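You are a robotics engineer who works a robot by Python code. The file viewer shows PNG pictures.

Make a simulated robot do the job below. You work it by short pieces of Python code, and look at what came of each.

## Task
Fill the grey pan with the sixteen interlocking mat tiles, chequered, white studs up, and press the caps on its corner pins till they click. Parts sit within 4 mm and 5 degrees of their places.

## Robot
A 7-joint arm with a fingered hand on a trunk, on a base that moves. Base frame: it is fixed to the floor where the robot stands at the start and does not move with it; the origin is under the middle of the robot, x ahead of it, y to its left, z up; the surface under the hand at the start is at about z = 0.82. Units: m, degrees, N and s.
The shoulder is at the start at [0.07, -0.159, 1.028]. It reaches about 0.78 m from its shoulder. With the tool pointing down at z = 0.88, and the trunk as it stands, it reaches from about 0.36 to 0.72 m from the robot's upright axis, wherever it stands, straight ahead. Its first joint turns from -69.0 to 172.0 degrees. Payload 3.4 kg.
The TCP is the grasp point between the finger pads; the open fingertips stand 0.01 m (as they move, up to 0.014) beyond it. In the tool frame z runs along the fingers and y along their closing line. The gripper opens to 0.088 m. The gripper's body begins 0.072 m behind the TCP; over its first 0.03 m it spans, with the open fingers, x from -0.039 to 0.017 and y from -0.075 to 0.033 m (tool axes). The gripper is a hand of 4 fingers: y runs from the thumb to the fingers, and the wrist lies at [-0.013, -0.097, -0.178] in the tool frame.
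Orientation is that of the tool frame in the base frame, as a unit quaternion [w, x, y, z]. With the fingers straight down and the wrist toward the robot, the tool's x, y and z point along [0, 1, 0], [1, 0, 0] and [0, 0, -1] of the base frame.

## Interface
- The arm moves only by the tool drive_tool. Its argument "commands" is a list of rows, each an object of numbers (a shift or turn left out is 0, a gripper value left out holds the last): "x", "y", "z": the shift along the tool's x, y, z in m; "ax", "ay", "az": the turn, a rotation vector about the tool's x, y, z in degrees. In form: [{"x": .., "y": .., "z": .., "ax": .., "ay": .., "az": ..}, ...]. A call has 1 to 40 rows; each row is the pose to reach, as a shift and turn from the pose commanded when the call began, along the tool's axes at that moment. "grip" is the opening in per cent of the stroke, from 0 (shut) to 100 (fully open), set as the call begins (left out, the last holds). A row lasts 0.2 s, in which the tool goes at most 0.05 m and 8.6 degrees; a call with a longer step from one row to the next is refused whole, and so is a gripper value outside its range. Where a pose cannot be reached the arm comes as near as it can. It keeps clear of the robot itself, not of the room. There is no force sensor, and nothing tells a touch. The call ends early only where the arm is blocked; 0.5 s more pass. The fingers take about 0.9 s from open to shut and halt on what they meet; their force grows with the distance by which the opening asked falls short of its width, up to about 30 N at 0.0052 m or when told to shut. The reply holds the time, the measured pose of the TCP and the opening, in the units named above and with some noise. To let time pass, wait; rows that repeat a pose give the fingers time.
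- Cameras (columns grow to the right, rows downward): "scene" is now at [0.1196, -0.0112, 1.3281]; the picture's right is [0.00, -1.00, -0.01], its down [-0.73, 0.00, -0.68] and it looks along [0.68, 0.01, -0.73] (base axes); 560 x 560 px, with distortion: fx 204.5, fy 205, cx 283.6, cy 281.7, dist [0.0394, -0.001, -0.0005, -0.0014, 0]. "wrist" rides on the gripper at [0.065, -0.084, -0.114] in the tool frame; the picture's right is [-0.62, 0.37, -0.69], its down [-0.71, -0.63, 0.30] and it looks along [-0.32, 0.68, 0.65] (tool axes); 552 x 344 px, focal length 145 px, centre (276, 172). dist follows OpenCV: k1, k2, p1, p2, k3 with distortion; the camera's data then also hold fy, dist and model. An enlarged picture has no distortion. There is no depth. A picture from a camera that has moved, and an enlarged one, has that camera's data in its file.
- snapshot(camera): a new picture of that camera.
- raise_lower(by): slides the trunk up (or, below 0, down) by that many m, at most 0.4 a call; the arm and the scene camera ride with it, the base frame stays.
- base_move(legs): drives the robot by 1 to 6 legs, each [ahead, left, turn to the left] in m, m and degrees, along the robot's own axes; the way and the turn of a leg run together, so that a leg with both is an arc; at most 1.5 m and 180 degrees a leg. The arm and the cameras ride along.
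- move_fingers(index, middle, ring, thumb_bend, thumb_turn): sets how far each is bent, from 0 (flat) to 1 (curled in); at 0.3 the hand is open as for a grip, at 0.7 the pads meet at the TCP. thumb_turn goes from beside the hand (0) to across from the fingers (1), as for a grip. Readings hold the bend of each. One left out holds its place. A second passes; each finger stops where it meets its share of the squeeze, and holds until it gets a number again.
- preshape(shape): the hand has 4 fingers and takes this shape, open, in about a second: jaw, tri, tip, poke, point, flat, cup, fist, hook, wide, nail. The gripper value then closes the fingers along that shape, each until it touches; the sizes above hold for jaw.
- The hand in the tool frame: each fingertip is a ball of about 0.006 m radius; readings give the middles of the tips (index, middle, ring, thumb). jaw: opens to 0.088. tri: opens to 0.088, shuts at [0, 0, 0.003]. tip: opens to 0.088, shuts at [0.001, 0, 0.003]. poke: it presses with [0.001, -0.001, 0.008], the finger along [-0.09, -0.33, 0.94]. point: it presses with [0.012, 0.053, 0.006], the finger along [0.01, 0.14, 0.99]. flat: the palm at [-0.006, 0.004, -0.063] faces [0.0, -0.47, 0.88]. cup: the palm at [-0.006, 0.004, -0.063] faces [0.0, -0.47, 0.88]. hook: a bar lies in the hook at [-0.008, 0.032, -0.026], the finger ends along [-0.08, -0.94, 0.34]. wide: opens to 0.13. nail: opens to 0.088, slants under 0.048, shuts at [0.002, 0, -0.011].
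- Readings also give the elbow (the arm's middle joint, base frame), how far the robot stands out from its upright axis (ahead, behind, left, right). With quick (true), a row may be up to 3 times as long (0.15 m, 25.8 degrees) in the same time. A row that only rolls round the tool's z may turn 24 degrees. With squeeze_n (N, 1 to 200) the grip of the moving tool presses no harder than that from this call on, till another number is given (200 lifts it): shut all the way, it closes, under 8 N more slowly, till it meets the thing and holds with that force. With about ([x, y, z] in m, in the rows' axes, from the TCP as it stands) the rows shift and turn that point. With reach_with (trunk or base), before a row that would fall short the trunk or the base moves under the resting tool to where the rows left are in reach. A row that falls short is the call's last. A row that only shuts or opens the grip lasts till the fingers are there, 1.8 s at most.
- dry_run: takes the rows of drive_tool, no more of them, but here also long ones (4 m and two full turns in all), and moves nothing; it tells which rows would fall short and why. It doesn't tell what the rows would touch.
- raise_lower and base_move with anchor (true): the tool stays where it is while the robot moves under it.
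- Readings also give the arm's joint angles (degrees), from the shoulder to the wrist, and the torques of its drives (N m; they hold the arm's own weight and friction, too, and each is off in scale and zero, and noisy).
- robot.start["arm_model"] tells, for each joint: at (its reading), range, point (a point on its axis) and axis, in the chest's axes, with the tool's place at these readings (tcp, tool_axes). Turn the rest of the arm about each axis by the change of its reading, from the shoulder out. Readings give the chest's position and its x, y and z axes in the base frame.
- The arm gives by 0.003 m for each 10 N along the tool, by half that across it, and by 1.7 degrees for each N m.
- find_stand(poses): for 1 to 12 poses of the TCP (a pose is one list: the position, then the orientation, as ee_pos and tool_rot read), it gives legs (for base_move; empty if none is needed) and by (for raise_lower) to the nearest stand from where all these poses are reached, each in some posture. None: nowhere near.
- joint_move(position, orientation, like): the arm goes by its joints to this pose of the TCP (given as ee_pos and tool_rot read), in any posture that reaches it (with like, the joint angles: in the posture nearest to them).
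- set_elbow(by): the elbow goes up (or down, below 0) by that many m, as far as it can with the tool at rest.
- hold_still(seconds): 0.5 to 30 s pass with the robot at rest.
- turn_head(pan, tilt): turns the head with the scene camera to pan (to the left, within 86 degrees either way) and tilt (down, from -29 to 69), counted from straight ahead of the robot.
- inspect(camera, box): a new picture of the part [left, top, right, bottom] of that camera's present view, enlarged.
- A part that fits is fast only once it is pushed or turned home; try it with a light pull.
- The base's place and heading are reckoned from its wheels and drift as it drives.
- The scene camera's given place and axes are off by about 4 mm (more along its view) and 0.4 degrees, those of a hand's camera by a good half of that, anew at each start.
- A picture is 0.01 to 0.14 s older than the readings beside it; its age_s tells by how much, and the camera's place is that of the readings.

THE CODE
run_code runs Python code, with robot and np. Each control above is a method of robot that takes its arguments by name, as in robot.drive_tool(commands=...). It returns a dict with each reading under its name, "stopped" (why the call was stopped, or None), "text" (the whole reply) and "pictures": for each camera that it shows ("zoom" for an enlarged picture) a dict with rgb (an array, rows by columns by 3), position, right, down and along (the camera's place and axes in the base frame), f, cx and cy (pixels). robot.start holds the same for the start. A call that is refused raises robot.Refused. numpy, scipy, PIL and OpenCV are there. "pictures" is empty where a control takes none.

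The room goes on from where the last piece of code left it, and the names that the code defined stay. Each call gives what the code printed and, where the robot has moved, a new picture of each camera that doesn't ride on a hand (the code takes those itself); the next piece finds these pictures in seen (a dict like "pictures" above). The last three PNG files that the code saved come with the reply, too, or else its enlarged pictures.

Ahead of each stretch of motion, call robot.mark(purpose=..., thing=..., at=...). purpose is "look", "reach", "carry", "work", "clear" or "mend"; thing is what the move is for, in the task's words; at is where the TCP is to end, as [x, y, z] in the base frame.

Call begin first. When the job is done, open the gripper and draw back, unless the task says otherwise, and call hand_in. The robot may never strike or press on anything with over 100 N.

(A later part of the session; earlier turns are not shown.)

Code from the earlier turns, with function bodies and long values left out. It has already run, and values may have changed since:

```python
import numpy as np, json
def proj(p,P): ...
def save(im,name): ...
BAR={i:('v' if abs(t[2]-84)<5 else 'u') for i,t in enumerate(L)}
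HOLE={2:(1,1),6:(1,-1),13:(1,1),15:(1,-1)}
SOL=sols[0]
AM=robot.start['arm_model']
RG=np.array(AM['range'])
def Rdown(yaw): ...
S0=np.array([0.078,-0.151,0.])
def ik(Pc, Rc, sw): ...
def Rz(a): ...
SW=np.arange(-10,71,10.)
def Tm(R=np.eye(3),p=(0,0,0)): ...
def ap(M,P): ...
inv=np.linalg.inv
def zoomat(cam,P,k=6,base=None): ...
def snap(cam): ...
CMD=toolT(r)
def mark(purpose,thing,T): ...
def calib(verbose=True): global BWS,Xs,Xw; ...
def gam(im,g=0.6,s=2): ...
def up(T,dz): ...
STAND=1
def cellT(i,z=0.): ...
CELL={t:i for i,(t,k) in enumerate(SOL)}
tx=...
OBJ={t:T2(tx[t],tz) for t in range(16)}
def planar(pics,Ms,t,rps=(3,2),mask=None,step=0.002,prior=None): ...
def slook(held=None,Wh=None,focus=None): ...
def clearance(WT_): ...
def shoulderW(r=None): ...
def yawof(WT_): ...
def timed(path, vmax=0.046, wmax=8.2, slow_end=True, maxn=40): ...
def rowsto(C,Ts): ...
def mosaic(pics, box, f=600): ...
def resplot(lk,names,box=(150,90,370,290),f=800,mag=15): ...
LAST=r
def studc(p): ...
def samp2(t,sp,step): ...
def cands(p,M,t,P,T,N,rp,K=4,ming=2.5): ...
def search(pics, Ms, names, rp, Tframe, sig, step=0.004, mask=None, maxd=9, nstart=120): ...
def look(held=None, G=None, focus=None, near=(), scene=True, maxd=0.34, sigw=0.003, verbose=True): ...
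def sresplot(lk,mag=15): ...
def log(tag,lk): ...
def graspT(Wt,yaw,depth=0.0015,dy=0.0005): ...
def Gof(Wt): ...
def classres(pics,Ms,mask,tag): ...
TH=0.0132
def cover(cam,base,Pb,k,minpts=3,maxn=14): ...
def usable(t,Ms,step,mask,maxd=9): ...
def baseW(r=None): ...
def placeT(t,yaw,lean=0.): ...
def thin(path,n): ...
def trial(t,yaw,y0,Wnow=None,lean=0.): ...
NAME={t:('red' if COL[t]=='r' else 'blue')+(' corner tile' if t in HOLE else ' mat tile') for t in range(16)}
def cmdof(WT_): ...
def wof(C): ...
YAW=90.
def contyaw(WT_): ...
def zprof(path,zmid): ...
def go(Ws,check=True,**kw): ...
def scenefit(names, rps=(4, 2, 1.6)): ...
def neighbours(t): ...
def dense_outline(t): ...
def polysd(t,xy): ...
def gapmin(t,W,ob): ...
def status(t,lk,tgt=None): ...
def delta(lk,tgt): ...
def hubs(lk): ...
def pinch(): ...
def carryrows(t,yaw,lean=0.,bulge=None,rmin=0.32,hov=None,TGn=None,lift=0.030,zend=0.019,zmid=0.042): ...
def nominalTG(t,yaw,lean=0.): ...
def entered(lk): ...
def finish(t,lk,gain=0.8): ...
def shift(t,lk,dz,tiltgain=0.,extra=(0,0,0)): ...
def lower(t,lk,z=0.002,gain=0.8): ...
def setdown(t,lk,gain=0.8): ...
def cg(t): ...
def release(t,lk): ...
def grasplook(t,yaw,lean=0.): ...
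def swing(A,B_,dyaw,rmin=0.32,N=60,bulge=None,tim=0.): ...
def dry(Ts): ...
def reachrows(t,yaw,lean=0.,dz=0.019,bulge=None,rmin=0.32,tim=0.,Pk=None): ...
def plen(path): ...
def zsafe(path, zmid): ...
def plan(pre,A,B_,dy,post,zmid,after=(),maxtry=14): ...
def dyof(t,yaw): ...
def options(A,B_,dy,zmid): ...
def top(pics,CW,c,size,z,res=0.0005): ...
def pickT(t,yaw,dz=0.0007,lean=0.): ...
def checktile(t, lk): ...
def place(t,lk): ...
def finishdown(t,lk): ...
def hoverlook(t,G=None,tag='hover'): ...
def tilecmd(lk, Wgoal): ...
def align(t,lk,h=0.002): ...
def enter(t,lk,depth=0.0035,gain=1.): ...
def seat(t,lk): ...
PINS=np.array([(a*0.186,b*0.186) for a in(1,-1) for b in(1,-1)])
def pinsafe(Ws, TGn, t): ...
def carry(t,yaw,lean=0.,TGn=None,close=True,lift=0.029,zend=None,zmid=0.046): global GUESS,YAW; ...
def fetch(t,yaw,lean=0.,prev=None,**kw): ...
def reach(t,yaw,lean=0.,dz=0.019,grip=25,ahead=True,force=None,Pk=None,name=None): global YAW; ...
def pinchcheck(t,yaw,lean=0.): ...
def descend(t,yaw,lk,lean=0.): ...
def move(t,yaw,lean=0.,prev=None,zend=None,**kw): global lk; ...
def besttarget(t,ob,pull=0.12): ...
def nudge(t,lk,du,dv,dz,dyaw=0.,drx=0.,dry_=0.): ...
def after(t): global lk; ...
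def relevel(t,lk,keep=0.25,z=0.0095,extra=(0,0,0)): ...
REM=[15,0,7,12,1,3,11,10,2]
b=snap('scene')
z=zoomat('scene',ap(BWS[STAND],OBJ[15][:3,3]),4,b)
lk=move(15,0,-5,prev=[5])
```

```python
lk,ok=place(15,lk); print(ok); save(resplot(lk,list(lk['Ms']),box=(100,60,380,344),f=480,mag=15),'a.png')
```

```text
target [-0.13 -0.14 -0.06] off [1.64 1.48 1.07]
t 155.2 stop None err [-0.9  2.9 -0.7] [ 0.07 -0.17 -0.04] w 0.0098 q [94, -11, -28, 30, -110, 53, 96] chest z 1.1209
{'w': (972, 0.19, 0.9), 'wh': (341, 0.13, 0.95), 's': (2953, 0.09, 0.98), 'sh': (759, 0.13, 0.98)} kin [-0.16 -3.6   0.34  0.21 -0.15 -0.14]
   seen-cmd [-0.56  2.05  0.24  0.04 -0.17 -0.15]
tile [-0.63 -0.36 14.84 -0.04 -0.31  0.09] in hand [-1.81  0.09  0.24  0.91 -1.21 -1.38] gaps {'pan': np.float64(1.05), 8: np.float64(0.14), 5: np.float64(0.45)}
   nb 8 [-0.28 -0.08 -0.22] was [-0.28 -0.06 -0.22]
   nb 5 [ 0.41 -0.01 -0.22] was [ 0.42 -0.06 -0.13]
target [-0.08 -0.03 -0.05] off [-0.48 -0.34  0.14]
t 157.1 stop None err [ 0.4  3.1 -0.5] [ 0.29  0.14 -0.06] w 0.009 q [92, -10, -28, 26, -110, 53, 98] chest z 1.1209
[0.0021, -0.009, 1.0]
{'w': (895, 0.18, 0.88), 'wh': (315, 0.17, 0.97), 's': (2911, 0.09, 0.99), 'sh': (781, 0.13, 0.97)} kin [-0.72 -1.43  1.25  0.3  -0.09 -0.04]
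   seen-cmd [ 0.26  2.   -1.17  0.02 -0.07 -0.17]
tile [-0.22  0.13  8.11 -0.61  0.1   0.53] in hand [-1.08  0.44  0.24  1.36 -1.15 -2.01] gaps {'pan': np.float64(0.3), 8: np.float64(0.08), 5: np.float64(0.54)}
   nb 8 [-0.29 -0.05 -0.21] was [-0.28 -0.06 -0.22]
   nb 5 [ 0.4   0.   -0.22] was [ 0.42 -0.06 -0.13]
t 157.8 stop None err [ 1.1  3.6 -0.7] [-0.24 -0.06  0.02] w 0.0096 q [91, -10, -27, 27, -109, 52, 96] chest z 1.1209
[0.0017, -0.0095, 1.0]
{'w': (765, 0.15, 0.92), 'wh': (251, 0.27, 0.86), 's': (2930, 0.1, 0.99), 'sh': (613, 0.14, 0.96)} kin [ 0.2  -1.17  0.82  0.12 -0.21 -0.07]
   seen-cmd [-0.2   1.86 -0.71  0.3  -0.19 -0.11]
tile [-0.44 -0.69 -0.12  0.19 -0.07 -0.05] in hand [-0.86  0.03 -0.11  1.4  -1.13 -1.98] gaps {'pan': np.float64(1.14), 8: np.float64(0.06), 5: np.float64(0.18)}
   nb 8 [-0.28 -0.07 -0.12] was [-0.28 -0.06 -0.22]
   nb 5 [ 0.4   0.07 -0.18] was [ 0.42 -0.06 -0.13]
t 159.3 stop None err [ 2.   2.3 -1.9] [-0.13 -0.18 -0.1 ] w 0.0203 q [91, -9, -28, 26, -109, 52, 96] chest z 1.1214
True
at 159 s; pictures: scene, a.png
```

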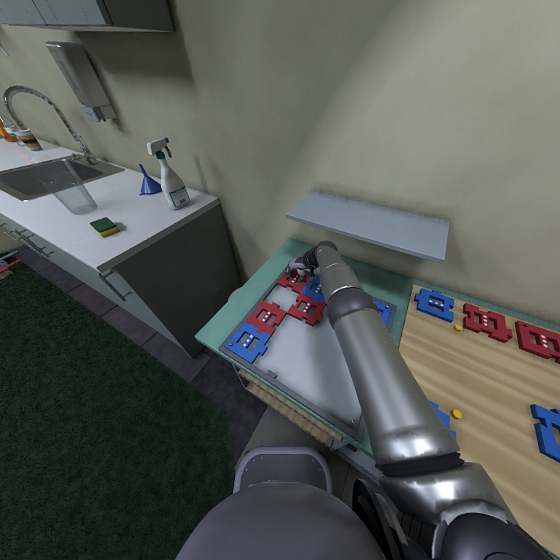

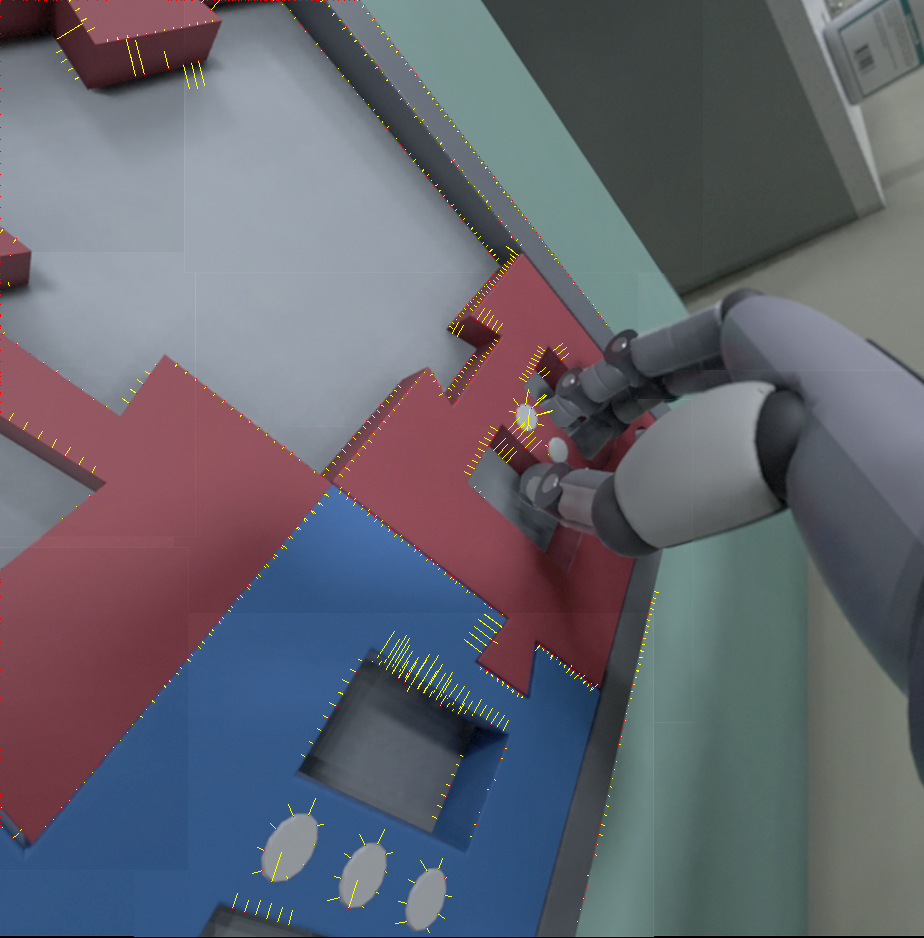

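```python
after(15)
import time
print(robot.start.keys()); print({k:v for k,v in LAST.items() if k not in('pictures','text')})
CAPS=np.array([(0.217,-0.387),(0.217,-0.649),(-0.045,-0.387),(-0.045,-0.649)])
SW2=np.arange(-10,80,10.)
def evalW(st,T):
    bu,bv,h,dz=st; Rb=Rz(h); cp=np.array([bu,bv,1.028-0.838+dz])+Rb@np.array([-0.008,-0.008,0])
    o=ik(Rb.T@(T[:3,3]-cp),Rb.T@T[:3,:3],SW2)
    if o is None: return -99,None
    q,E,W,d=o; m=np.minimum(q-RG[:,0],RG[:,1]-q); m[:,3]=np.minimum(RG[3,1]-q[:,3],(0.573-d)*1000)
    m=m.min(1); Ew=E@Rb.T+cp
    m=np.minimum(m,(Ew[:,1]+0.825-0.09)*500); m=np.minimum(m,(Ew[:,2]-0.10)*500)
    m=np.minimum(m,(np.linalg.norm(W[:2])-0.28)*500)
    i=m.argmax(); return m[i],(SW2[i],np.round(q[i]))
t0_=time.time(); 
for i in range(200): evalW((-0.466,-0.149,30.4,0.09),pickT(10,90))
print((time.time()-t0_)/200)
OPT={0:[0,180],7:[-90,90],12:[-90,90],1:[-90,90],3:[0,180],11:[0,180],10:[90,-90],2:[-90,90]}
for dz in (0.0,0.09,0.15,0.2,0.25):
    print(dz,{(t,y):(int(evalW((-0.466,-0.149,30.4,dz),pickT(t,y))[0]),int(evalW((-0.466,-0.149,30.4,dz),placeT(t,y))[0])) for t in OPT for y in OPT[t]})
```

```text
{'w': (667, 0.15, 0.91), 'wh': (252, 0.3, 0.94), 's': (2932, 0.1, 0.99), 'sh': (627, 0.16, 0.94)} kin [-1.04 -1.57  0.1   0.24 -0.13 -0.08]
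tile [-0.46 -0.5  -0.28  0.53  0.14  0.03] in hand [ 0.08  1.17 -0.13  1.04 -0.86 -1.99] gaps {'pan': np.float64(1.11), 8: np.float64(0.26), 5: np.float64(0.37)}
   nb 8 [-0.29 -0.05 -0.1 ] was [-0.28 -0.07 -0.12]
   nb 5 [ 0.39  0.08 -0.18] was [ 0.4   0.07 -0.18]
dict_keys(['stopped', 'text', 't', 'ee_pos', 'tool_rot', 'grip_width', 'shape', 'bend', 'fingertips', 'joint angles', 'joint torques', 'elbow', 'trunk travel left (down, up)', 'robot x, y, heading', 'stands out', 'chest position', 'chest axes', 'head pan, tilt', 'pictures', 'arm_model'])
{'stopped': None, 't': 159.3, 'ee_pos': [0.9228, 0.2576, 0.8369], 'tool_rot': [0.033, 0.071, 0.997, 0.011], 'grip_width': 0.0203, 'shape': 'tri', 'bend': [0.6, 0.61, 1.0, 0.6, 1.0], 'fingertips': [[0.0076, 0.0158, 0.0045], [-0.007, 0.0165, 0.003], [-0.0214, -0.004, -0.0549], [-0.0007, -0.0174, 0.0023]], 'joint angles': [90.9, -9.3, -27.6, 26.3, -109.1, 51.9, 96.4], 'joint torques': [16.53, -0.06, 0.58, -3.8, 0.51, -0.17, -0.07], 'elbow': [0.65, 0.0509, 1.096], "joints allow a turn about the tool's z of": [40.0, 0.0], 'trunk travel left (down, up)': [-0.739, 0.101], 'robot x, y, heading': [0.2759, 0.0253, 24.4], 'stands out': [0.722, 0.259, 0.247, 0.25], 'chest position': [0.284, 0.0124, 1.1214], 'chest axes': [[0.9106, 0.4132, 0.0029], [-0.4132, 0.9106, 0.0095], [0.0013, -0.0099, 1.0]], 'head pan, tilt': [0.1, 47.6]}
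0.0017258620262145996
0.0 {(0, 0): (51, -99), (0, 180): (-99, 50), (7, -90): (-99, 40), (7, 90): (-99, 22), (12, -90): (-99, 27), (12, 90): (10, 9), (1, -90): (-99, 16), (1, 90): (-99, 11), (3, 0): (-99, 12), (3, 180): (-99, 18), (11, 0): (30, 11), (11, 180): (-99, 9), (10, 90): (11, -99), (10, -90): (27, 15), (2, -90): (-99, -99), (2, 90): (-99, 4)}
0.09 {(0, 0): (47, -99), (0, 180): (-99, 48), (7, -90): (-99, 44), (7, 90): (-99, 18), (12, -90): (-99, 30), (12, 90): (14, 5), (1, -90): (-99, 20), (1, 90): (-99, 8), (3, 0): (-99, 16), (3, 180): (-99, 9), (11, 0): (27, 13), (11, 180): (-99, 13), (10, 90): (3, 1), (10, -90): (33, 17), (2, -90): (-99, -99), (2, 90): (-99, 8)}
0.15 {(0, 0): (33, -99), (0, 180): (-99, 45), (7, -90): (-99, 49), (7, 90): (-99, 16), (12, -90): (4, 36), (12, 90): (20, 3), (1, -90): (-99, 26), (1, 90): (-99, 6), (3, 0): (-99, 22), (3, 180): (-99, 8), (11, 0): (13, 12), (11, 180): (-99, 19), (10, 90): (-99, 8), (10, -90): (40, 19), (2, -90): (-99, 2), (2, 90): (-99, 15)}
0.2 {(0, 0): (17, -99), (0, 180): (-99, 34), (7, -90): (-99, 56), (7, 90): (-99, 15), (12, -90): (12, 42), (12, 90): (26, 2), (1, -90): (-99, 32), (1, 90): (-99, 5), (3, 0): (-99, 28), (3, 180): (-99, 7), (11, 0): (-2, 10), (11, 180): (-99, 15), (10, 90): (-99, 15), (10, -90): (41, 18), (2, -90): (-99, 10), (2, 90): (-99, 21)}
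0.25 {(0, 0): (-99, -99), (0, 180): (-99, 12), (7, -90): (-99, 65), (7, 90): (-99, 17), (12, -90): (21, 51), (12, 90): (34, 4), (1, -90): (-99, 40), (1, 90): (-99, 5), (3, 0): (-99, 37), (3, 180): (-99, 4), (11, 0): (-99, 7), (11, 180): (-99, 17), (10, 90): (-99, 24), (10, -90): (38, 16), (2, -90): (-99, 19), (2, 90): (-99, 21)}
at 159 s; pictures: 1611_zoom.png, 1612_zoom.png, 1613_zoom.png
```

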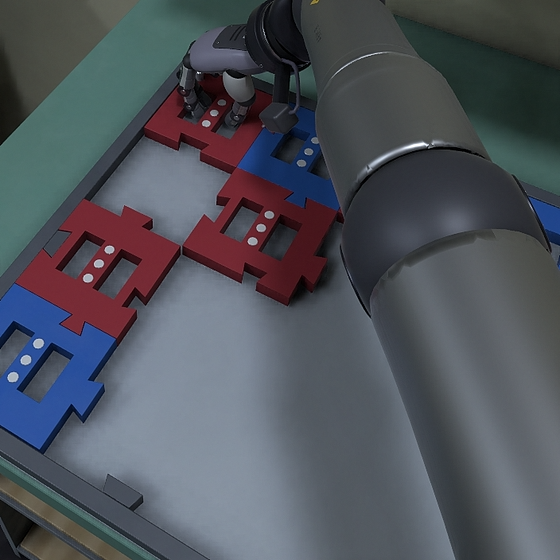

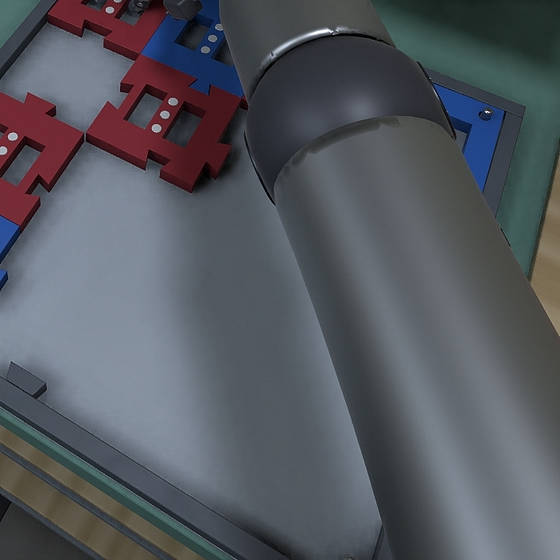

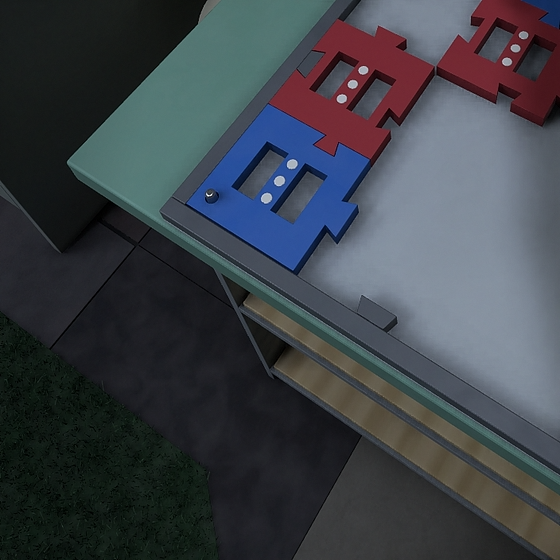

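```python
def bumaxW(h):
    a=np.radians(h); return -0.151-0.022-max(0.215*abs(np.cos(a))+0.195*abs(np.sin(a)),0.23*abs(np.cos(a)),0.222*abs(np.sin(a)))
PO={}
for t in OPT:
    for y in OPT[t]:
        if (t,y) in ((0,180),(3,180),(11,180)): continue
        PO[t,y,'p']=pickT(t,y); PO[t,y,'d']=placeT(t,y)
keys=list(PO); STS=[(bumaxW(h)-back,bv,h) for h in range(-15,121,15) for back in (0,0.05,0.1) for bv in np.arange(-0.55,0.26,0.05)]
DZS=(0.04,0.09,0.14,0.185)
t0_=time.time(); MG=np.array([[[evalW(s+(dz,),PO[k])[0] for k in keys] for dz in DZS] for s in STS]); print(time.time()-t0_,MG.shape)
```

```text
48.361151933670044 (510, 4, 26)
at 159 s; pictures: none, as the robot has not moved
```

```python
ki={k:i for i,k in enumerate(keys)}
def tm(t,same=True):
    out=[]
    for y in OPT[t]:
        if (t,y,'p') not in ki: continue
        p=MG[:,:,ki[t,y,'p']]; d=MG[:,:,ki[t,y,'d']]
        out.append(np.minimum(p,d).max(1) if same else np.minimum(p.max(1),d.max(1)))
    return np.max(out,0)
import itertools
Ts_=list(OPT)
for same in (True,False):
    A_={t:tm(t,same) for t in Ts_}
    print('same trunk' if same else 'trunk free',{t:(int(A_[t].max()),np.round(STS[A_[t].argmax()],2).tolist()) for t in Ts_})
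    res=[]
    for n in range(2,8):
        for c in itertools.combinations(Ts_,n):
            m=np.min([A_[t] for t in c],0)
            if m.max()>=8: res.append((n,int(m.max()),c,np.round(STS[m.argmax()],2).tolist()))
    for r_ in sorted(res,reverse=True)[:14]: print('  ',r_)
```

```text
same trunk {0: (28, [-0.47, -0.15, 75.0]), 7: (53, [-0.46, -0.35, 45.0]), 12: (55, [-0.53, 0.25, -15.0]), 1: (37, [-0.42, -0.5, 75.0]), 3: (46, [-0.45, -0.55, 60.0]), 11: (18, [-0.45, -0.25, 60.0]), 10: (46, [-0.56, -0.35, 30.0]), 2: (17, [-0.42, -0.55, 75.0])}
   (6, 13, (7, 12, 1, 3, 10, 2), [-0.42, -0.55, 75.0])
   (5, 17, (7, 12, 3, 10, 2), [-0.45, -0.5, 60.0])
   (5, 17, (7, 12, 1, 3, 2), [-0.42, -0.55, 75.0])
   (5, 14, (7, 12, 1, 3, 10), [-0.45, -0.4, 60.0])
   (5, 13, (12, 1, 3, 10, 2), [-0.42, -0.55, 75.0])
   (5, 13, (7, 12, 1, 10, 2), [-0.42, -0.55, 75.0])
   (5, 13, (7, 1, 3, 10, 2), [-0.42, -0.55, 75.0])
   (5, 12, (7, 12, 1, 11, 10), [-0.45, -0.25, 60.0])
   (5, 9, (0, 7, 12, 1, 10), [-0.42, -0.25, 75.0])
   (4, 24, (7, 12, 1, 3), [-0.42, -0.55, 75.0])
   (4, 21, (7, 12, 3, 10), [-0.45, -0.45, 60.0])
   (4, 17, (12, 3, 10, 2), [-0.45, -0.5, 60.0])
   (4, 17, (12, 1, 3, 2), [-0.42, -0.55, 75.0])
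   (4, 17, (7, 12, 10, 2), [-0.45, -0.5, 60.0])
trunk free {0: (28, [-0.47, -0.15, 75.0]), 7: (53, [-0.46, -0.35, 45.0]), 12: (55, [-0.53, 0.25, -15.0]), 1: (40, [-0.42, -0.5, 75.0]), 3: (46, [-0.45, -0.55, 60.0]), 11: (18, [-0.45, -0.25, 60.0]), 10: (46, [-0.56, -0.35, 30.0]), 2: (19, [-0.45, -0.5, 60.0])}
   (6, 13, (7, 12, 1, 3, 10, 2), [-0.42, -0.55, 75.0])
   (5, 19, (7, 12, 3, 10, 2), [-0.45, -0.5, 60.0])
   (5, 17, (7, 12, 1, 3, 2), [-0.42, -0.55, 75.0])
   (5, 14, (7, 12, 1, 3, 10), [-0.42, -0.45, 75.0])
   (5, 13, (12, 1, 3, 10, 2), [-0.42, -0.55, 75.0])
   (5, 13, (7, 12, 1, 11, 10), [-0.45, -0.25, 60.0])
   (5, 13, (7, 12, 1, 10, 2), [-0.42, -0.55, 75.0])
   (5, 13, (7, 1, 3, 10, 2), [-0.42, -0.55, 75.0])
   (5, 11, (0, 7, 12, 1, 10), [-0.42, -0.25, 75.0])
   (4, 26, (7, 12, 1, 3), [-0.42, -0.55, 75.0])
   (4, 22, (7, 12, 3, 10), [-0.45, -0.45, 60.0])
   (4, 19, (12, 3, 10, 2), [-0.45, -0.5, 60.0])
   (4, 19, (7, 12, 10, 2), [-0.45, -0.5, 60.0])
   (4, 19, (7, 12, 3, 2), [-0.45, -0.5, 60.0])
at 159 s; pictures: none, as the robot has not moved
```

```python
def virt(st):
    x,y,h=LAST['robot x, y, heading']; dz0=0.191-LAST['trunk travel left (down, up)'][1]
    return Tm(p=(0,0,-(st[3]-dz0)))@Tm(Rz(h),(x,y,0))@inv(Tm(Rz(st[2]),(st[0],st[1],-0.838)))
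def vtrial(st,t,yaw,lean=0.,Pk=None,Pl=None,dy=None,verbose=True,ntry=5):
    keep=BWS[STAND]; h0=baseW()[2]; y0=YAW+st[2]-h0
    try:
        BWS[STAND]=virt(st); A=inv(BWS[STAND])@CMD; A=up(A,0.03)
        Pk=pickT(t,yaw,lean=lean) if Pk is None else Pk; Pl=placeT(t,yaw,lean) if Pl is None else Pl; dy=dyof(t,yaw) if dy is None else dy
        y0=y0+((yawof(A)-y0+180)%360-180)
        ok1=None; txt=''
        for b in (None,0.1,0.18):
            p1=thin(swing(A,up(Pk,0.03),yaw-y0,bulge=b,N=40),14)+[Pk]
            txt=dry([BWS[STAND]@T for T in [A]+p1])
            if txt.startswith('every'): ok1=p1; break
        if ok1 is None:
            if verbose: print(t,yaw,'PICK',txt[:150])
            return 0
        try: oo=options(up(Pk,0.022),up(Pl,0.021),dy,0.04)
        except RuntimeError as e: print(t,yaw,e); return 1
        for c,b,tim,p in oo[:2]+oo[2:2+3*ntry:3]:
            txt=dry([BWS[STAND]@T for T in [A]+ok1+[up(Pk,0.022)]+thin(p,16)+[Pl]])
            if txt.startswith('every'):
                if verbose: print(t,yaw,'ok',b,tim)
                return 2
        if verbose: print(t,yaw,'PLACE',txt[:150])
        return 1
    finally: BWS[STAND]=keep
bw=baseW()
for st in [(bw[0],bw[1],bw[2],0.18),(-0.46,-0.2,65,0.16),(-0.44,-0.5,68,0.16)]:
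    print(st)
    for t in OPT:
        for y in OPT[t]:
            if (t,y,'p') in ki and min(evalW(st,PO[t,y,'p'])[0],evalW(st,PO[t,y,'d'])[0])>-5: vtrial(st,t,y)
```

```text
(np.float64(-0.4657249569112565), np.float64(-0.14895744220893958), np.float64(30.439638568882977), 0.18)
12 -90 PLACE would fall short: row 22, 23, 24, 25, 26, 27, 28, 29, 30, 31, 32, 33, 34 (row 22: joint 1, 5, 6 at its end (1 is at the shoulder); short by 0.019 m an
12 90 ok 0 0
11 0 ok 0.1 -0.6
10 -90 PLACE would fall short: row 32, 33, 34 (row 32: the arm would meet the robot's body; short by 0.008 m and 0.0 degrees; another posture of the arm reaches th
(-0.46, -0.2, 65, 0.16)
12 -90 PICK would fall short: row 15, 16 (row 15: joint 4 at its end (1 is at the shoulder); short by 0.054 m and 10.0 degrees; the last pose is in reach with the
12 90 ok 0.06 0
10 -90 ok 0.1 0
(-0.44, -0.5, 68, 0.16)
7 -90 ok -0.06 0
12 -90 PICK would fall short: row 8, 9, 10, 11, 12, 13, 14, 15, 16 (row 8: joint 7 at its end (1 is at the shoulder); short by 0.011 m and 4.0 degrees; another po
3 0 ok 0 0
10 90 ok 0.06 0
2 -90 ok 0 0
at 159 s; pictures: scene
```

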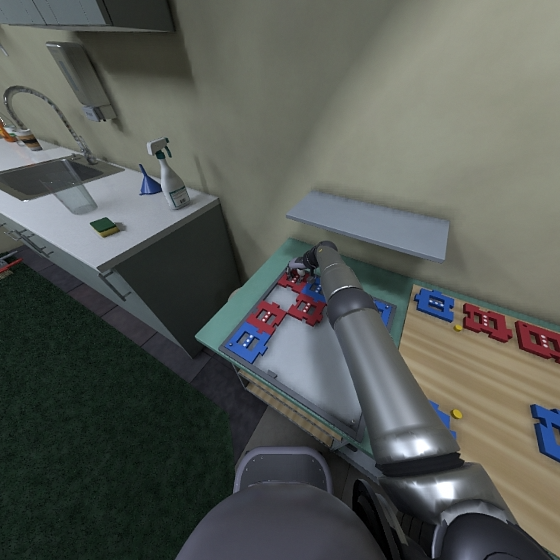

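```python
def capT(p,yaw,z=0.012): return Tm(Rdown(yaw),(p[0],p[1],z))
YS=np.arange(-150,181,30)
def capm(st,p,z=0.012):
    best=(-99,None)
    for y in YS:
        T=capT(p,y,z)
        if min(clearance(up(T,0.02)))<0.012: continue
        m=evalW(st,T)[0]
        if m>best[0]: best=(m,y)
    return best
for s in [(-0.42,-0.25,75),(-0.42,-0.2,75),(-0.45,-0.2,60),(-0.40,-0.25,90),(-0.40,-0.2,90),(-0.44,-0.5,68),(-0.42,-0.4,75),(-0.42,-0.32,75)]:
    for dz in (0.04,0.11,0.185):
        st=s+(dz,); print(st,'caps',[(int(m),int(y or 0)) for m,y in (capm(st,p) for p in CAPS)],'pins',[(int(m),int(y or 0)) for m,y in (capm(st,p) for p in PINS)],'t0',int(evalW(st,PO[0,0,'p'])[0]),int(evalW(st,PO[0,0,'d'])[0]),'t1',int(evalW(st,PO[1,-90,'p'])[0]),int(evalW(st,PO[1,-90,'d'])[0]))
print(PINS)
```

```text
(-0.42, -0.25, 75, 0.04) caps [(29, -120), (26, -60), (3, 180), (14, 150)] pins [(61, 60), (27, -60), (54, 180), (-99, 0)] t0 16 18 t1 33 -99
(-0.42, -0.25, 75, 0.11) caps [(36, -120), (27, -60), (12, -150), (19, 180)] pins [(60, 30), (32, -60), (59, 180), (-99, 0)] t0 27 7 t1 27 4
(-0.42, -0.25, 75, 0.185) caps [(42, 60), (7, -60), (10, 180), (22, -150)] pins [(40, 30), (35, 60), (61, 180), (3, -150)] t0 39 -99 t1 6 14
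(-0.42, -0.2, 75, 0.04) caps [(29, -120), (3, -60), (6, 150), (15, 180)] pins [(48, 0), (24, -60), (45, -150), (-99, 0)] t0 19 23 t1 22 -99
(-0.42, -0.2, 75, 0.11) caps [(39, -120), (-99, 0), (15, -150), (16, -150)] pins [(69, 60), (32, -60), (48, -150), (-99, 0)] t0 30 21 t1 12 2
(-0.42, -0.2, 75, 0.185) caps [(37, 30), (-99, 0), (12, -90), (20, -150)] pins [(58, 60), (33, 60), (53, 180), (2, 150)] t0 42 20 t1 -99 12
(-0.45, -0.2, 60, 0.04) caps [(34, -120), (11, -60), (7, -120), (28, 180)] pins [(53, 30), (31, 0), (51, 180), (-99, 0)] t0 33 6 t1 8 4
(-0.45, -0.2, 60, 0.11) caps [(36, 60), (2, -60), (15, 150), (30, 180)] pins [(43, 30), (41, -60), (52, 180), (-99, 0)] t0 39 -99 t1 -1 10
(-0.45, -0.2, 60, 0.185) caps [(45, -60), (-99, 0), (21, 150), (38, -150)] pins [(23, 30), (46, 60), (54, 150), (7, 180)] t0 51 -99 t1 -99 19
(-0.4, -0.25, 90, 0.04) caps [(27, -120), (13, -60), (2, 180), (1, 180)] pins [(46, -30), (12, -60), (43, -150), (-99, 0)] t0 17 23 t1 31 -99
(-0.4, -0.25, 90, 0.11) caps [(36, -120), (3, -60), (12, 180), (3, -150)] pins [(51, 0), (21, 60), (48, -150), (-99, 0)] t0 26 20 t1 21 1
(-0.4, -0.25, 90, 0.185) caps [(31, -120), (-99, 0), (10, -90), (5, -150)] pins [(61, 60), (28, -30), (54, 180), (1, 180)] t0 36 19 t1 1 11
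(-0.4, -0.2, 90, 0.04) caps [(28, -120), (-99, 0), (3, 180), (0, -150)] pins [(40, -30), (11, 60), (39, -150), (-99, 0)] t0 18 23 t1 13 -99
(-0.4, -0.2, 90, 0.11) caps [(36, -120), (-99, 0), (11, 180), (1, -150)] pins [(51, -30), (22, 60), (43, -150), (-99, 0)] t0 26 20 t1 3 0
(-0.4, -0.2, 90, 0.185) caps [(32, -60), (-99, 0), (14, 180), (0, -150)] pins [(53, 60), (28, 60), (51, -150), (4, 150)] t0 34 18 t1 -99 11
(-0.44, -0.5, 68, 0.04) caps [(41, 90), (29, -90), (25, 180), (4, -120)] pins [(-99, 0), (45, -30), (-99, 0), (40, -150)] t0 38 -99 t1 18 45
(-0.44, -0.5, 68, 0.11) caps [(47, 90), (37, 60), (28, 180), (12, -150)] pins [(-99, 0), (65, 60), (-99, 0), (44, -150)] t0 49 -99 t1 8 50
(-0.44, -0.5, 68, 0.185) caps [(49, 60), (47, -90), (37, -150), (11, 90)] pins [(-99, 0), (68, 60), (-99, 0), (52, -150)] t0 56 -99 t1 -99 49
(-0.42, -0.4, 75, 0.04) caps [(32, 120), (34, -120), (11, -150), (10, 150)] pins [(-99, 0), (37, -60), (56, 90), (14, -120)] t0 30 -99 t1 28 18
(-0.42, -0.4, 75, 0.11) caps [(35, -60), (33, -90), (17, 180), (18, 180)] pins [(-99, 0), (45, -60), (54, 120), (18, -120)] t0 36 -99 t1 41 22
(-0.42, -0.4, 75, 0.185) caps [(45, 90), (46, -90), (27, 180), (16, 180)] pins [(-99, 0), (47, 60), (47, 90), (26, -120)] t0 34 -99 t1 22 22
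(-0.42, -0.32, 75, 0.04) caps [(29, 90), (29, -90), (5, -150), (13, 150)] pins [(20, 30), (31, -30), (61, 150), (-99, 0)] t0 20 -99 t1 34 6
(-0.42, -0.32, 75, 0.11) caps [(37, 90), (37, -90), (12, -150), (19, 180)] pins [(11, 30), (39, -60), (64, 150), (2, -120)] t0 28 -99 t1 39 11
(-0.42, -0.32, 75, 0.185) caps [(40, 60), (39, -60), (19, -150), (25, -150)] pins [(-99, 0), (39, 60), (60, 150), (12, -120)] t0 34 -99 t1 18 20
[[ 0.186  0.186]
 [ 0.186 -0.186]
 [-0.186  0.186]
 [-0.186 -0.186]]
at 159 s; pictures: none, as the robot has not moved
```

```python
def bvmin(h):
    a=np.radians(h); return -0.825+0.04+max(0.215*abs(np.sin(a))+0.195*abs(np.cos(a)),0.23*abs(np.sin(a)))
res=[]
for h in (55,60,65,70,75,80,85,90):
    for back in (0,0.02):
        for bv in np.arange(bvmin(h),-0.38,0.025):
            for dz in (0.09,0.12,0.15,0.18):
                st=(bumaxW(h)-back,bv,h,dz)
                m={k:min(evalW(st,PO[k+('p',)])[0],evalW(st,PO[k+('d',)])[0]) for k in ((7,-90),(1,-90),(3,0),(10,90),(2,-90))}
                res.append((min(m.values()),np.round(st,3).tolist(),[int(v) for v in m.values()]))
res.sort(key=lambda r:-r[0])
for r_ in res[:10]: print(r_)
res=[]
for h in (55,60,65,70,75,80):
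    for back in (0,0.02,0.04):
        for bv in np.arange(-0.25,-0.04,0.025):
            for dz in (0.09,0.12,0.15,0.18):
                st=(bumaxW(h)-back,bv,h,dz)
                m={k:min(evalW(st,PO[k+('p',)])[0],evalW(st,PO[k+('d',)])[0]) for k in ((0,0),(12,90),(12,-90),(11,0))}
                res.append((m[0,0],np.round(st,3).tolist(),[int(v) for v in m.values()]))
res.sort(key=lambda r:-r[0])
for r_ in res[:12]: print(r_)
for dz in (0.09,0.13,0.16):
    print(dz); vtrial((bw[0],bw[1],bw[2],dz),12,90); vtrial((bw[0],bw[1],bw[2],dz),11,0)
```

```text
(np.float64(13.050998918461204), [-0.43, -0.491, 70.0, 0.12], [25, 19, 26, 13, 13])
(np.float64(13.043510310299267), [-0.43, -0.516, 70.0, 0.12], [25, 13, 30, 14, 17])
(np.float64(12.54680859008377), [-0.441, -0.483, 65.0, 0.09], [23, 13, 26, 13, 12])
(np.float64(11.709934733281635), [-0.437, -0.502, 75.0, 0.12], [27, 11, 26, 12, 13])
(np.float64(11.515788310334017), [-0.43, -0.516, 70.0, 0.09], [20, 18, 27, 11, 15])
(np.float64(11.191168901642186), [-0.437, -0.527, 75.0, 0.09], [20, 11, 28, 11, 15])
(np.float64(11.020657565962011), [-0.422, -0.514, 80.0, 0.12], [26, 23, 16, 11, 11])
(np.float64(10.791241329281661), [-0.441, -0.458, 65.0, 0.12], [27, 12, 24, 16, 10])
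(np.float64(10.726991477476531), [-0.417, -0.527, 75.0, 0.15], [29, 17, 31, 14, 10])
(np.float64(10.569808223260509), [-0.417, -0.527, 75.0, 0.12], [23, 24, 27, 10, 15])
(np.float64(28.86295842942488), [-0.489, -0.125, 60.0, 0.09], [28, 7, -99, -99])
(np.float64(28.073460135261456), [-0.481, -0.15, 65.0, 0.09], [28, 6, -99, -99])
(np.float64(27.98211073768016), [-0.481, -0.125, 65.0, 0.09], [27, 6, -99, -99])
(np.float64(27.07009169287838), [-0.469, -0.15, 60.0, 0.09], [27, 4, -99, -99])
(np.float64(26.995560744897517), [-0.47, -0.175, 70.0, 0.09], [26, 3, -99, -99])
(np.float64(26.995069889916067), [-0.469, -0.075, 60.0, 0.09], [26, 7, 0, -99])
(np.float64(26.93894701292561), [-0.469, -0.1, 60.0, 0.09], [26, 6, -99, -99])
(np.float64(26.9367637233388), [-0.469, -0.125, 60.0, 0.09], [26, 5, -99, -99])
(np.float64(26.92251656782946), [-0.47, -0.125, 70.0, 0.09], [26, 3, -99, -99])
(np.float64(26.903529358007347), [-0.47, -0.15, 70.0, 0.09], [26, 3, -99, -99])
(np.float64(26.476883217663506), [-0.481, -0.15, 65.0, 0.12], [26, 5, 0, -99])
(np.float64(26.40947452231368), [-0.481, -0.125, 65.0, 0.12], [26, 5, 1, -99])
0.09
12 90 ok 0.06 -0.6
11 0 PLACE would fall short: row 27, 28, 29, 30, 31, 32, 33, 34 (row 27: joint 7 at its end (1 is at the shoulder); short by 0.044 m and 6.0 degrees; another pos
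0.13
12 90 ok 0.03 -0.6
11 0 PLACE would fall short: row 33, 34 (row 33: the arm would meet the robot's body; short by 0.044 m and 5.0 degrees; another posture of the arm reaches the la
0.16
12 90 ok 0.03 0
11 0 ok 0.06 0
at 159 s; pictures: scene
```

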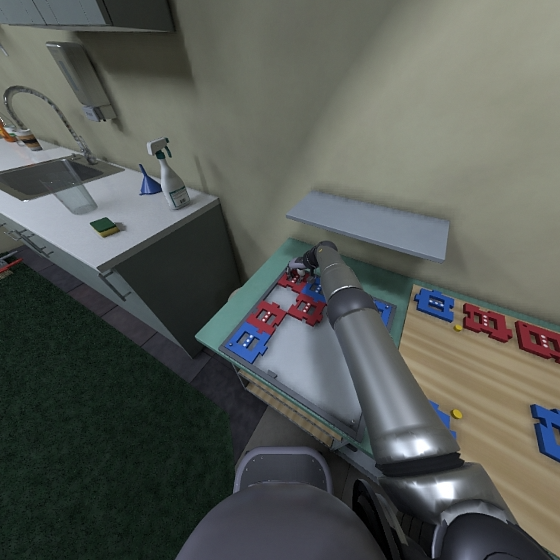

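```python
for d in ((0.01,0),(0,0.01),(0,-0.01),(0.02,0)):
    vtrial((bw[0]+d[0],bw[1]+d[1],bw[2],0.09),12,90)
for dz in (0.16,0.175):
  for d in ((0.01,0),(0,0.01),(0,-0.01)):
    vtrial((bw[0]+d[0],bw[1]+d[1],bw[2],dz),11,0)
```

```text
12 90 ok 0.1 -0.6
12 90 ok 0.06 0
12 90 ok 0.1 0
12 90 ok 0.1 -0.6
11 0 ok 0.06 -0.6
11 0 ok 0.1 0
11 0 ok 0.06 -0.6
11 0 ok 0.1 -0.6
11 0 ok 0.06 0.6
11 0 ok 0.03 0
at 159 s; pictures: scene
```

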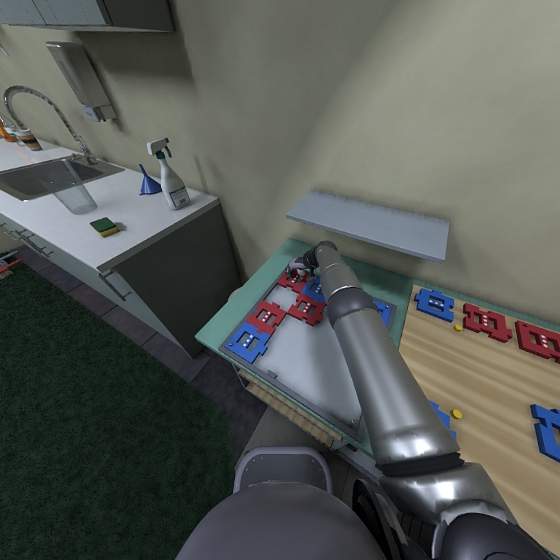

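```python
def planm(pre,A,B_,dy,post,zmid,afters,maxtry=10):
    last=None
    for cost,b,tim,p in options(A,B_,dy,zmid)[:maxtry]:
        p=zsafe(p,zmid); Ws=pre+timed(p)+post
        if len(Ws)>40: continue
        last=dry([cmdof(W) for W in Ws])
        if not last.startswith('every row'): continue
        for af in afters:
            last=dry([cmdof(W) for W in pre+thin(p,14)+post[-1:]+list(af)])
            if last.startswith('every row'):
                print('path bulge',b,'timing',tim,'rows',len(Ws),'clear',np.round(np.min([clearance(T) for T in pre+p+post],0),3)); return Ws
    raise RuntimeError('no path: '+str(last))
def reach(t,yaw,lean=0.,dz=0.019,grip=25,ahead=True,force=None,Pk=None,name=None):
    global YAW
    W0_=wof(CMD); y0=contyaw(W0_); Pk=pickT(t,yaw,0,lean) if Pk is None else Pk; A=W0_.copy(); A[2,3]=max(A[2,3],0.028)
    if clearance(A)[0]<0.013: A[2,3]=max(W0_[2,3],0.021)
    pre=[] if A[2,3]-W0_[2,3]<0.005 else [up(W0_,0.4*(A[2,3]-W0_[2,3])),A]
    post=[up(Pk,dz)]; afters=[[Pk]]
    if ahead:
        Pl=cellT(CELL[t])@inv(nominalTG(t,yaw,lean)); oo=options(up(Pk,0.022),up(Pl,0.021),dyof(t,yaw),0.04); afters=[[Pk,up(Pk,0.022)]+thin(o[3],16)+[Pl] for o in oo[:14]]
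    if force is None: Ws=planm(pre,A,up(Pk,dz+0.007),yaw-y0,post,0.048,afters)
    else: Ws=pre+timed(zsafe(swing(A,up(Pk,dz+0.007),yaw-y0,bulge=force[0],tim=force[1],N=40),0.048))+post
    for W in Ws[len(pre):]:
        if np.linalg.norm(PINS-W[:2,3],axis=1).min()<0.04 and W[2,3]<0.029: raise RuntimeError('fingers too low at a pin')
    mark('reach',name or NAME[t],cmdof(Pk)); r=go(Ws,grip=grip); YAW=yaw; return r
lk=move(12,90,0,prev=[15])
```

```text
path bulge 0.03 timing 0 rows 17 clear [0.015 0.206 0.368]
t 163.2 stop None err [ 1.3  0.1 -1.4] [ 0.33 -0.25  0.27] w 0.0228 q [145, 23, -59, 133, -117, 57, -2] chest z 1.1215
15 (0, 0) [-0.64 -0.53  0.07] (302, 0.1, 1.0)
{'w': (415, 0.22, 0.88)} kin [-1.55 -1.38  1.79  0.14  0.09 -0.09]
   seen-cmd [ 0.4   0.45  0.13 -0.21  0.08 -0.44]
hover error [-0.1  -0.35  0.43 -0.21  0.08 -0.44]
tile 12 [ 0.07  0.01 -0.14] (305, 0.27, 0.94) 338
t 164.3 stop None err [1.2 0.6 1.5] [-0.15 -0.25  0.13] w 0.0228 q [143, 27, -57, 131, -115, 56, -4] chest z 1.1221
[0.0005, -0.0104, 0.9999]
t 165.4 stop None err [1.5 1.8 0.4] [-0.15 -0.13  0.02] w 0.0133 q [142, 28, -57, 131, -115, 56, -4] chest z 1.1219
[[0.0072, 0.0121, 0.0027], [-0.0075, 0.0105, 0.0041], [-0.0208, -0.006, -0.0468], [0.0, -0.0158, 0.0014]] [0.001, -0.0103, 0.9999]
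{'w': (141, 0.06, 0.99), 'wh': (364, 0.19, 0.88)} kin [-1.07 -0.93  0.27  0.04  0.03 -0.12]
in hand after pinch [ 0.38 -0.92  0.04  0.56  0.22  0.31]
path bulge 0.1 timing -0.6 rows 29 clear [0.099 0.234 0.367]
over pins 0.014
t 172.4 stop None err [ 0.6  0.8 -1. ] [-0.03  0.02 -0.23] w 0.0084 q [114, -9, 32, 75, -43, -85, 172] chest z 1.1217
[[0.0066, 0.0084, 0.0038], [-0.0075, 0.0105, 0.0041], [-0.0221, -0.0045, -0.0553], [-0.001, -0.014, 0.002]] [0.0015, -0.0092, 1.0]
{'w': (2685, 0.28, 0.95), 'wh': (466, 0.27, 0.87), 's': (2496, 0.1, 0.97), 'sh': (931, 0.16, 0.98)} kin [ 0.01 -0.75 -0.4  -0.13  0.11  0.02]
   seen-cmd [ 0.95  2.03 -0.82 -0.05 -0.02  0.08]
tile [-0.79  0.8  17.08  1.69 -1.03  5.94] in hand [-1.24 -0.98  0.1   1.71  1.08 -5.85] gaps {14: np.float64(-6.74), 5: np.float64(-6.86)}
   nb 6 [ 0.6   0.43 -0.  ] was [ 0.58  0.57 -0.05]
   nb 14 [0.3  0.38 0.05] was [0.37 0.46 0.03]
   nb 5 [ 0.45 -0.08 -0.12] was [ 0.4   0.07 -0.18]
target [ 0.23  0.1  -0.09] off [-0.81  1.1   6.03] {6: np.float64(1.04), 14: np.float64(0.56), 5: np.float64(0.58)}
at 172 s; pictures: scene, a.png
```

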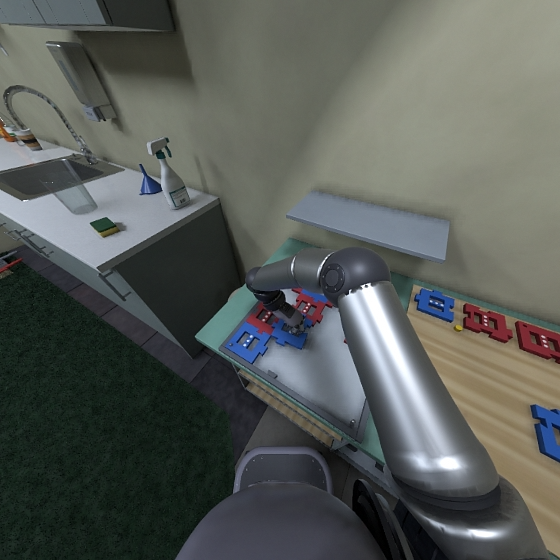

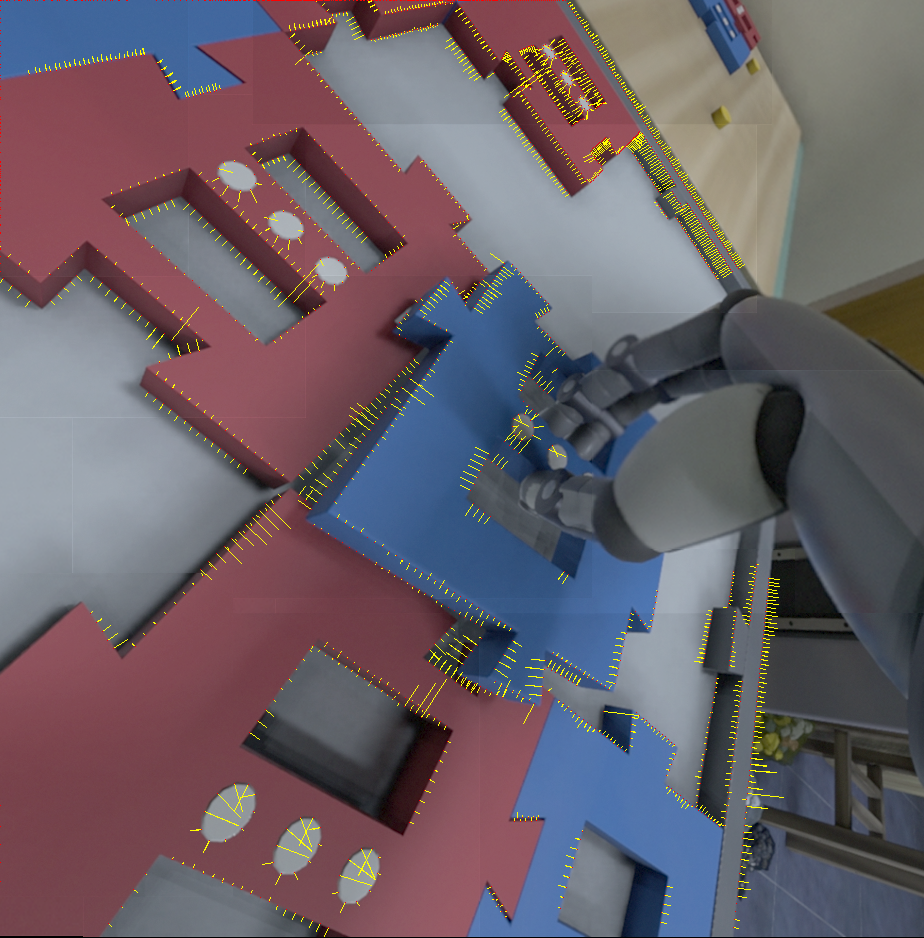

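```python
tgt=besttarget(12,lk['ob'])
print(LAST['joint angles'],LAST["joints allow a turn about the tool's z of"],[j['range'] for j in AM['joints']] if 'joints' in AM else AM.keys())
for ex in (0,-2,-4):
    g=Tm(Rz(ex)@tgt[:3,:3],tgt[:3,3])
    print(ex,dry([tilecmd(lk,up(g,TH+0.002)),tilecmd(lk,up(g,TH-0.003)),tilecmd(lk,g)]))
```

```text
[114.0, -9.4, 32.5, 75.2, -43.1, -85.1, 171.7] [20.0, -300.0] dict_keys(['at', 'range', 'point', 'axis', 'slides', 'tcp', 'tool_axes'])
0 every row is in reach
-2 every row is in reach
-4 every row is in reach
at 172 s; pictures: scene
```

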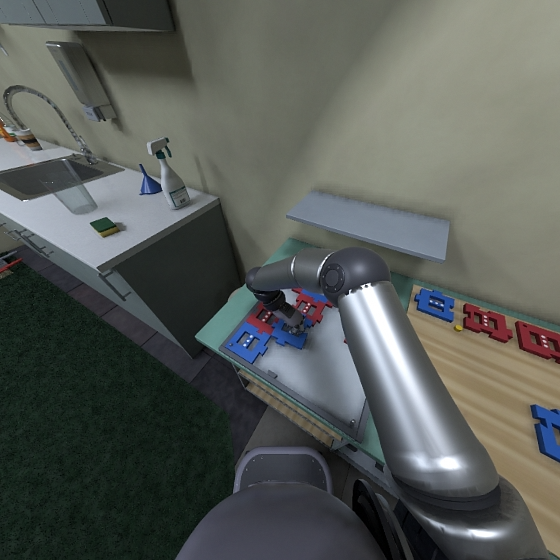

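```python
lk=align(12,lk,h=0.0025); YAW=contyaw(wof(CMD))
lk,ok=place(12,lk); print(ok); save(resplot(lk,list(lk['Ms']),box=(100,60,380,344),f=480,mag=15),'a.png')
```

```text
target [ 0.23  0.1  -0.09] off [-0.81  1.1   6.03]
t 173.1 stop None err [ 1.1  1.7 -0.9] [-0.01  0.15 -0.15] w 0.0085 q [112, -10, 32, 70, -40, -89, 174] chest z 1.1216
{'w': (2468, 0.27, 0.96), 'wh': (436, 0.31, 0.85), 's': (2486, 0.1, 0.97), 'sh': (1049, 0.17, 0.97)} kin [ 0.8  -0.31  1.6  -0.06  0.15  0.06]
   seen-cmd [ 0.41  2.38 -1.51 -0.06 -0.18  0.05]
tile [ 0.2   0.44 14.94 -0.48  0.3  -3.26] in hand [-0.74 -1.02  0.16  1.26  0.56 -2.71] gaps {6: np.float64(3.06), 14: np.float64(-2.53), 5: np.float64(-2.87)}
   nb 6 [ 0.56  0.42 -0.  ] was [ 0.58  0.57 -0.05]
   nb 14 [ 0.27  0.35 -0.01] was [0.37 0.46 0.03]
   nb 5 [ 0.41 -0.09 -0.12] was [ 0.4   0.07 -0.18]
target [ 0.16  0.09 -0.09] off [-0.04  0.24 -3.17]
t 173.8 stop None err [ 1.4  1.8 -0.8] [-0.11  0.06  0.01] w 0.0085 q [112, -10, 32, 72, -41, -87, 172] chest z 1.1216
{'w': (2923, 0.26, 0.96), 'wh': (362, 0.25, 0.87), 's': (2471, 0.1, 0.97), 'sh': (1008, 0.13, 0.96)} kin [ 0.44 -0.86  0.16 -0.05  0.12 -0.04]
   seen-cmd [ 0.55  2.45 -1.42 -0.14 -0.14 -0.  ]
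tile [ 0.44  0.31 14.89 -0.48  0.16 -2.14] in hand [-0.36 -1.03  0.25  0.87  0.33 -0.74] gaps {6: np.float64(2.37), 14: np.float64(-1.69), 5: np.float64(-1.62)}
   nb 6 [ 0.58  0.44 -0.  ] was [ 0.58  0.57 -0.05]
   nb 14 [0.25 0.38 0.02] was [0.37 0.46 0.03]
   nb 5 [ 0.4  -0.07 -0.12] was [ 0.4   0.07 -0.18]
target [ 0.12  0.14 -0.13] off [ 0.29  0.05 -2.01]
t 174.6 stop None err [ 1.8  1.9 -0.6] [ 0.28  0.15 -0.09] w 0.0085 q [113, -10, 32, 74, -42, -86, 171] chest z 1.1216
{'w': (2801, 0.27, 0.95), 'wh': (408, 0.25, 0.89), 's': (2449, 0.1, 0.96), 'sh': (997, 0.13, 0.96)} kin [ 0.77 -0.71  1.12 -0.11  0.08 -0.08]
   seen-cmd [ 0.88  2.67 -1.2   0.19 -0.11 -0.1 ]
tile [ 0.36  0.49 15.28  0.31  0.   -0.29] in hand [-0.39 -1.03  0.27  0.9   0.34 -0.72] gaps {6: np.float64(0.81), 14: np.float64(0.24), 5: np.float64(0.42)}
   nb 6 [0.56 0.42 0.01] was [ 0.58  0.57 -0.05]
   nb 14 [0.24 0.39 0.03] was [0.37 0.46 0.03]
   nb 5 [ 0.4  -0.05 -0.11] was [ 0.4   0.07 -0.18]
target [ 0.16  0.12 -0.08] off [ 0.19  0.45 -0.21]
t 175.7 stop None err [ 1.6  1.3 -0.3] [0.29 0.06 0.16] w 0.0075 q [113, -10, 31, 74, -42, -85, 172] chest z 1.1216
[0.0014, -0.0093, 1.0]
{'w': (2600, 0.3, 0.92), 'wh': (311, 0.25, 0.85), 's': (2418, 0.1, 0.97), 'sh': (984, 0.16, 0.97)} kin [ 0.17 -0.52  0.66 -0.01  0.09 -0.09]
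   seen-cmd [ 0.74  2.32 -1.45  0.23 -0.13 -0.21]
tile [ 0.21 -0.15  9.47  0.74 -1.25 -0.11] in hand [-0.44 -0.98  0.41  1.42  1.6  -0.85] gaps {6: np.float64(1.27), 14: np.float64(0.25), 5: np.float64(0.53)}
   nb 6 [0.6  0.48 0.  ] was [ 0.58  0.57 -0.05]
   nb 14 [0.3  0.42 0.05] was [0.37 0.46 0.03]
   nb 5 [ 0.49 -0.08 -0.13] was [ 0.4   0.07 -0.18]
t 176.5 stop None err [ 1.6  1.2 -0.7] [0.29 0.08 0.11] w 0.0075 q [111, -10, 31, 72, -42, -86, 170] chest z 1.1217
[0.0014, -0.0091, 1.0]
{'w': (2713, 0.3, 0.9), 'wh': (438, 0.2, 0.92), 's': (2384, 0.11, 0.96), 'sh': (823, 0.15, 0.98)} kin [ 1.13 -0.04  1.48 -0.01  0.08  0.07]
   seen-cmd [ 0.72  1.91 -0.45  0.19 -0.08 -0.1 ]
tile [ 0.11 -0.34  1.17  0.26 -1.63  0.33] in hand [-0.49 -1.09  0.14  1.61  3.29 -1.2 ] gaps {6: np.float64(1.64), 14: np.float64(0.26), 5: np.float64(0.27)}
   nb 6 [0.55 0.33 0.01] was [ 0.58  0.57 -0.05]
   nb 14 [0.29 0.29 0.04] was [0.37 0.46 0.03]
   nb 5 [ 0.42 -0.12 -0.1 ] was [ 0.4   0.07 -0.18]
t 178.2 stop None err [ 0.9  2.2 -1. ] [ 0.18  0.09 -0.  ] w 0.0213 q [110, -11, 31, 71, -42, -86, 170] chest z 1.1216
True
at 178 s; pictures: scene, a.png
```

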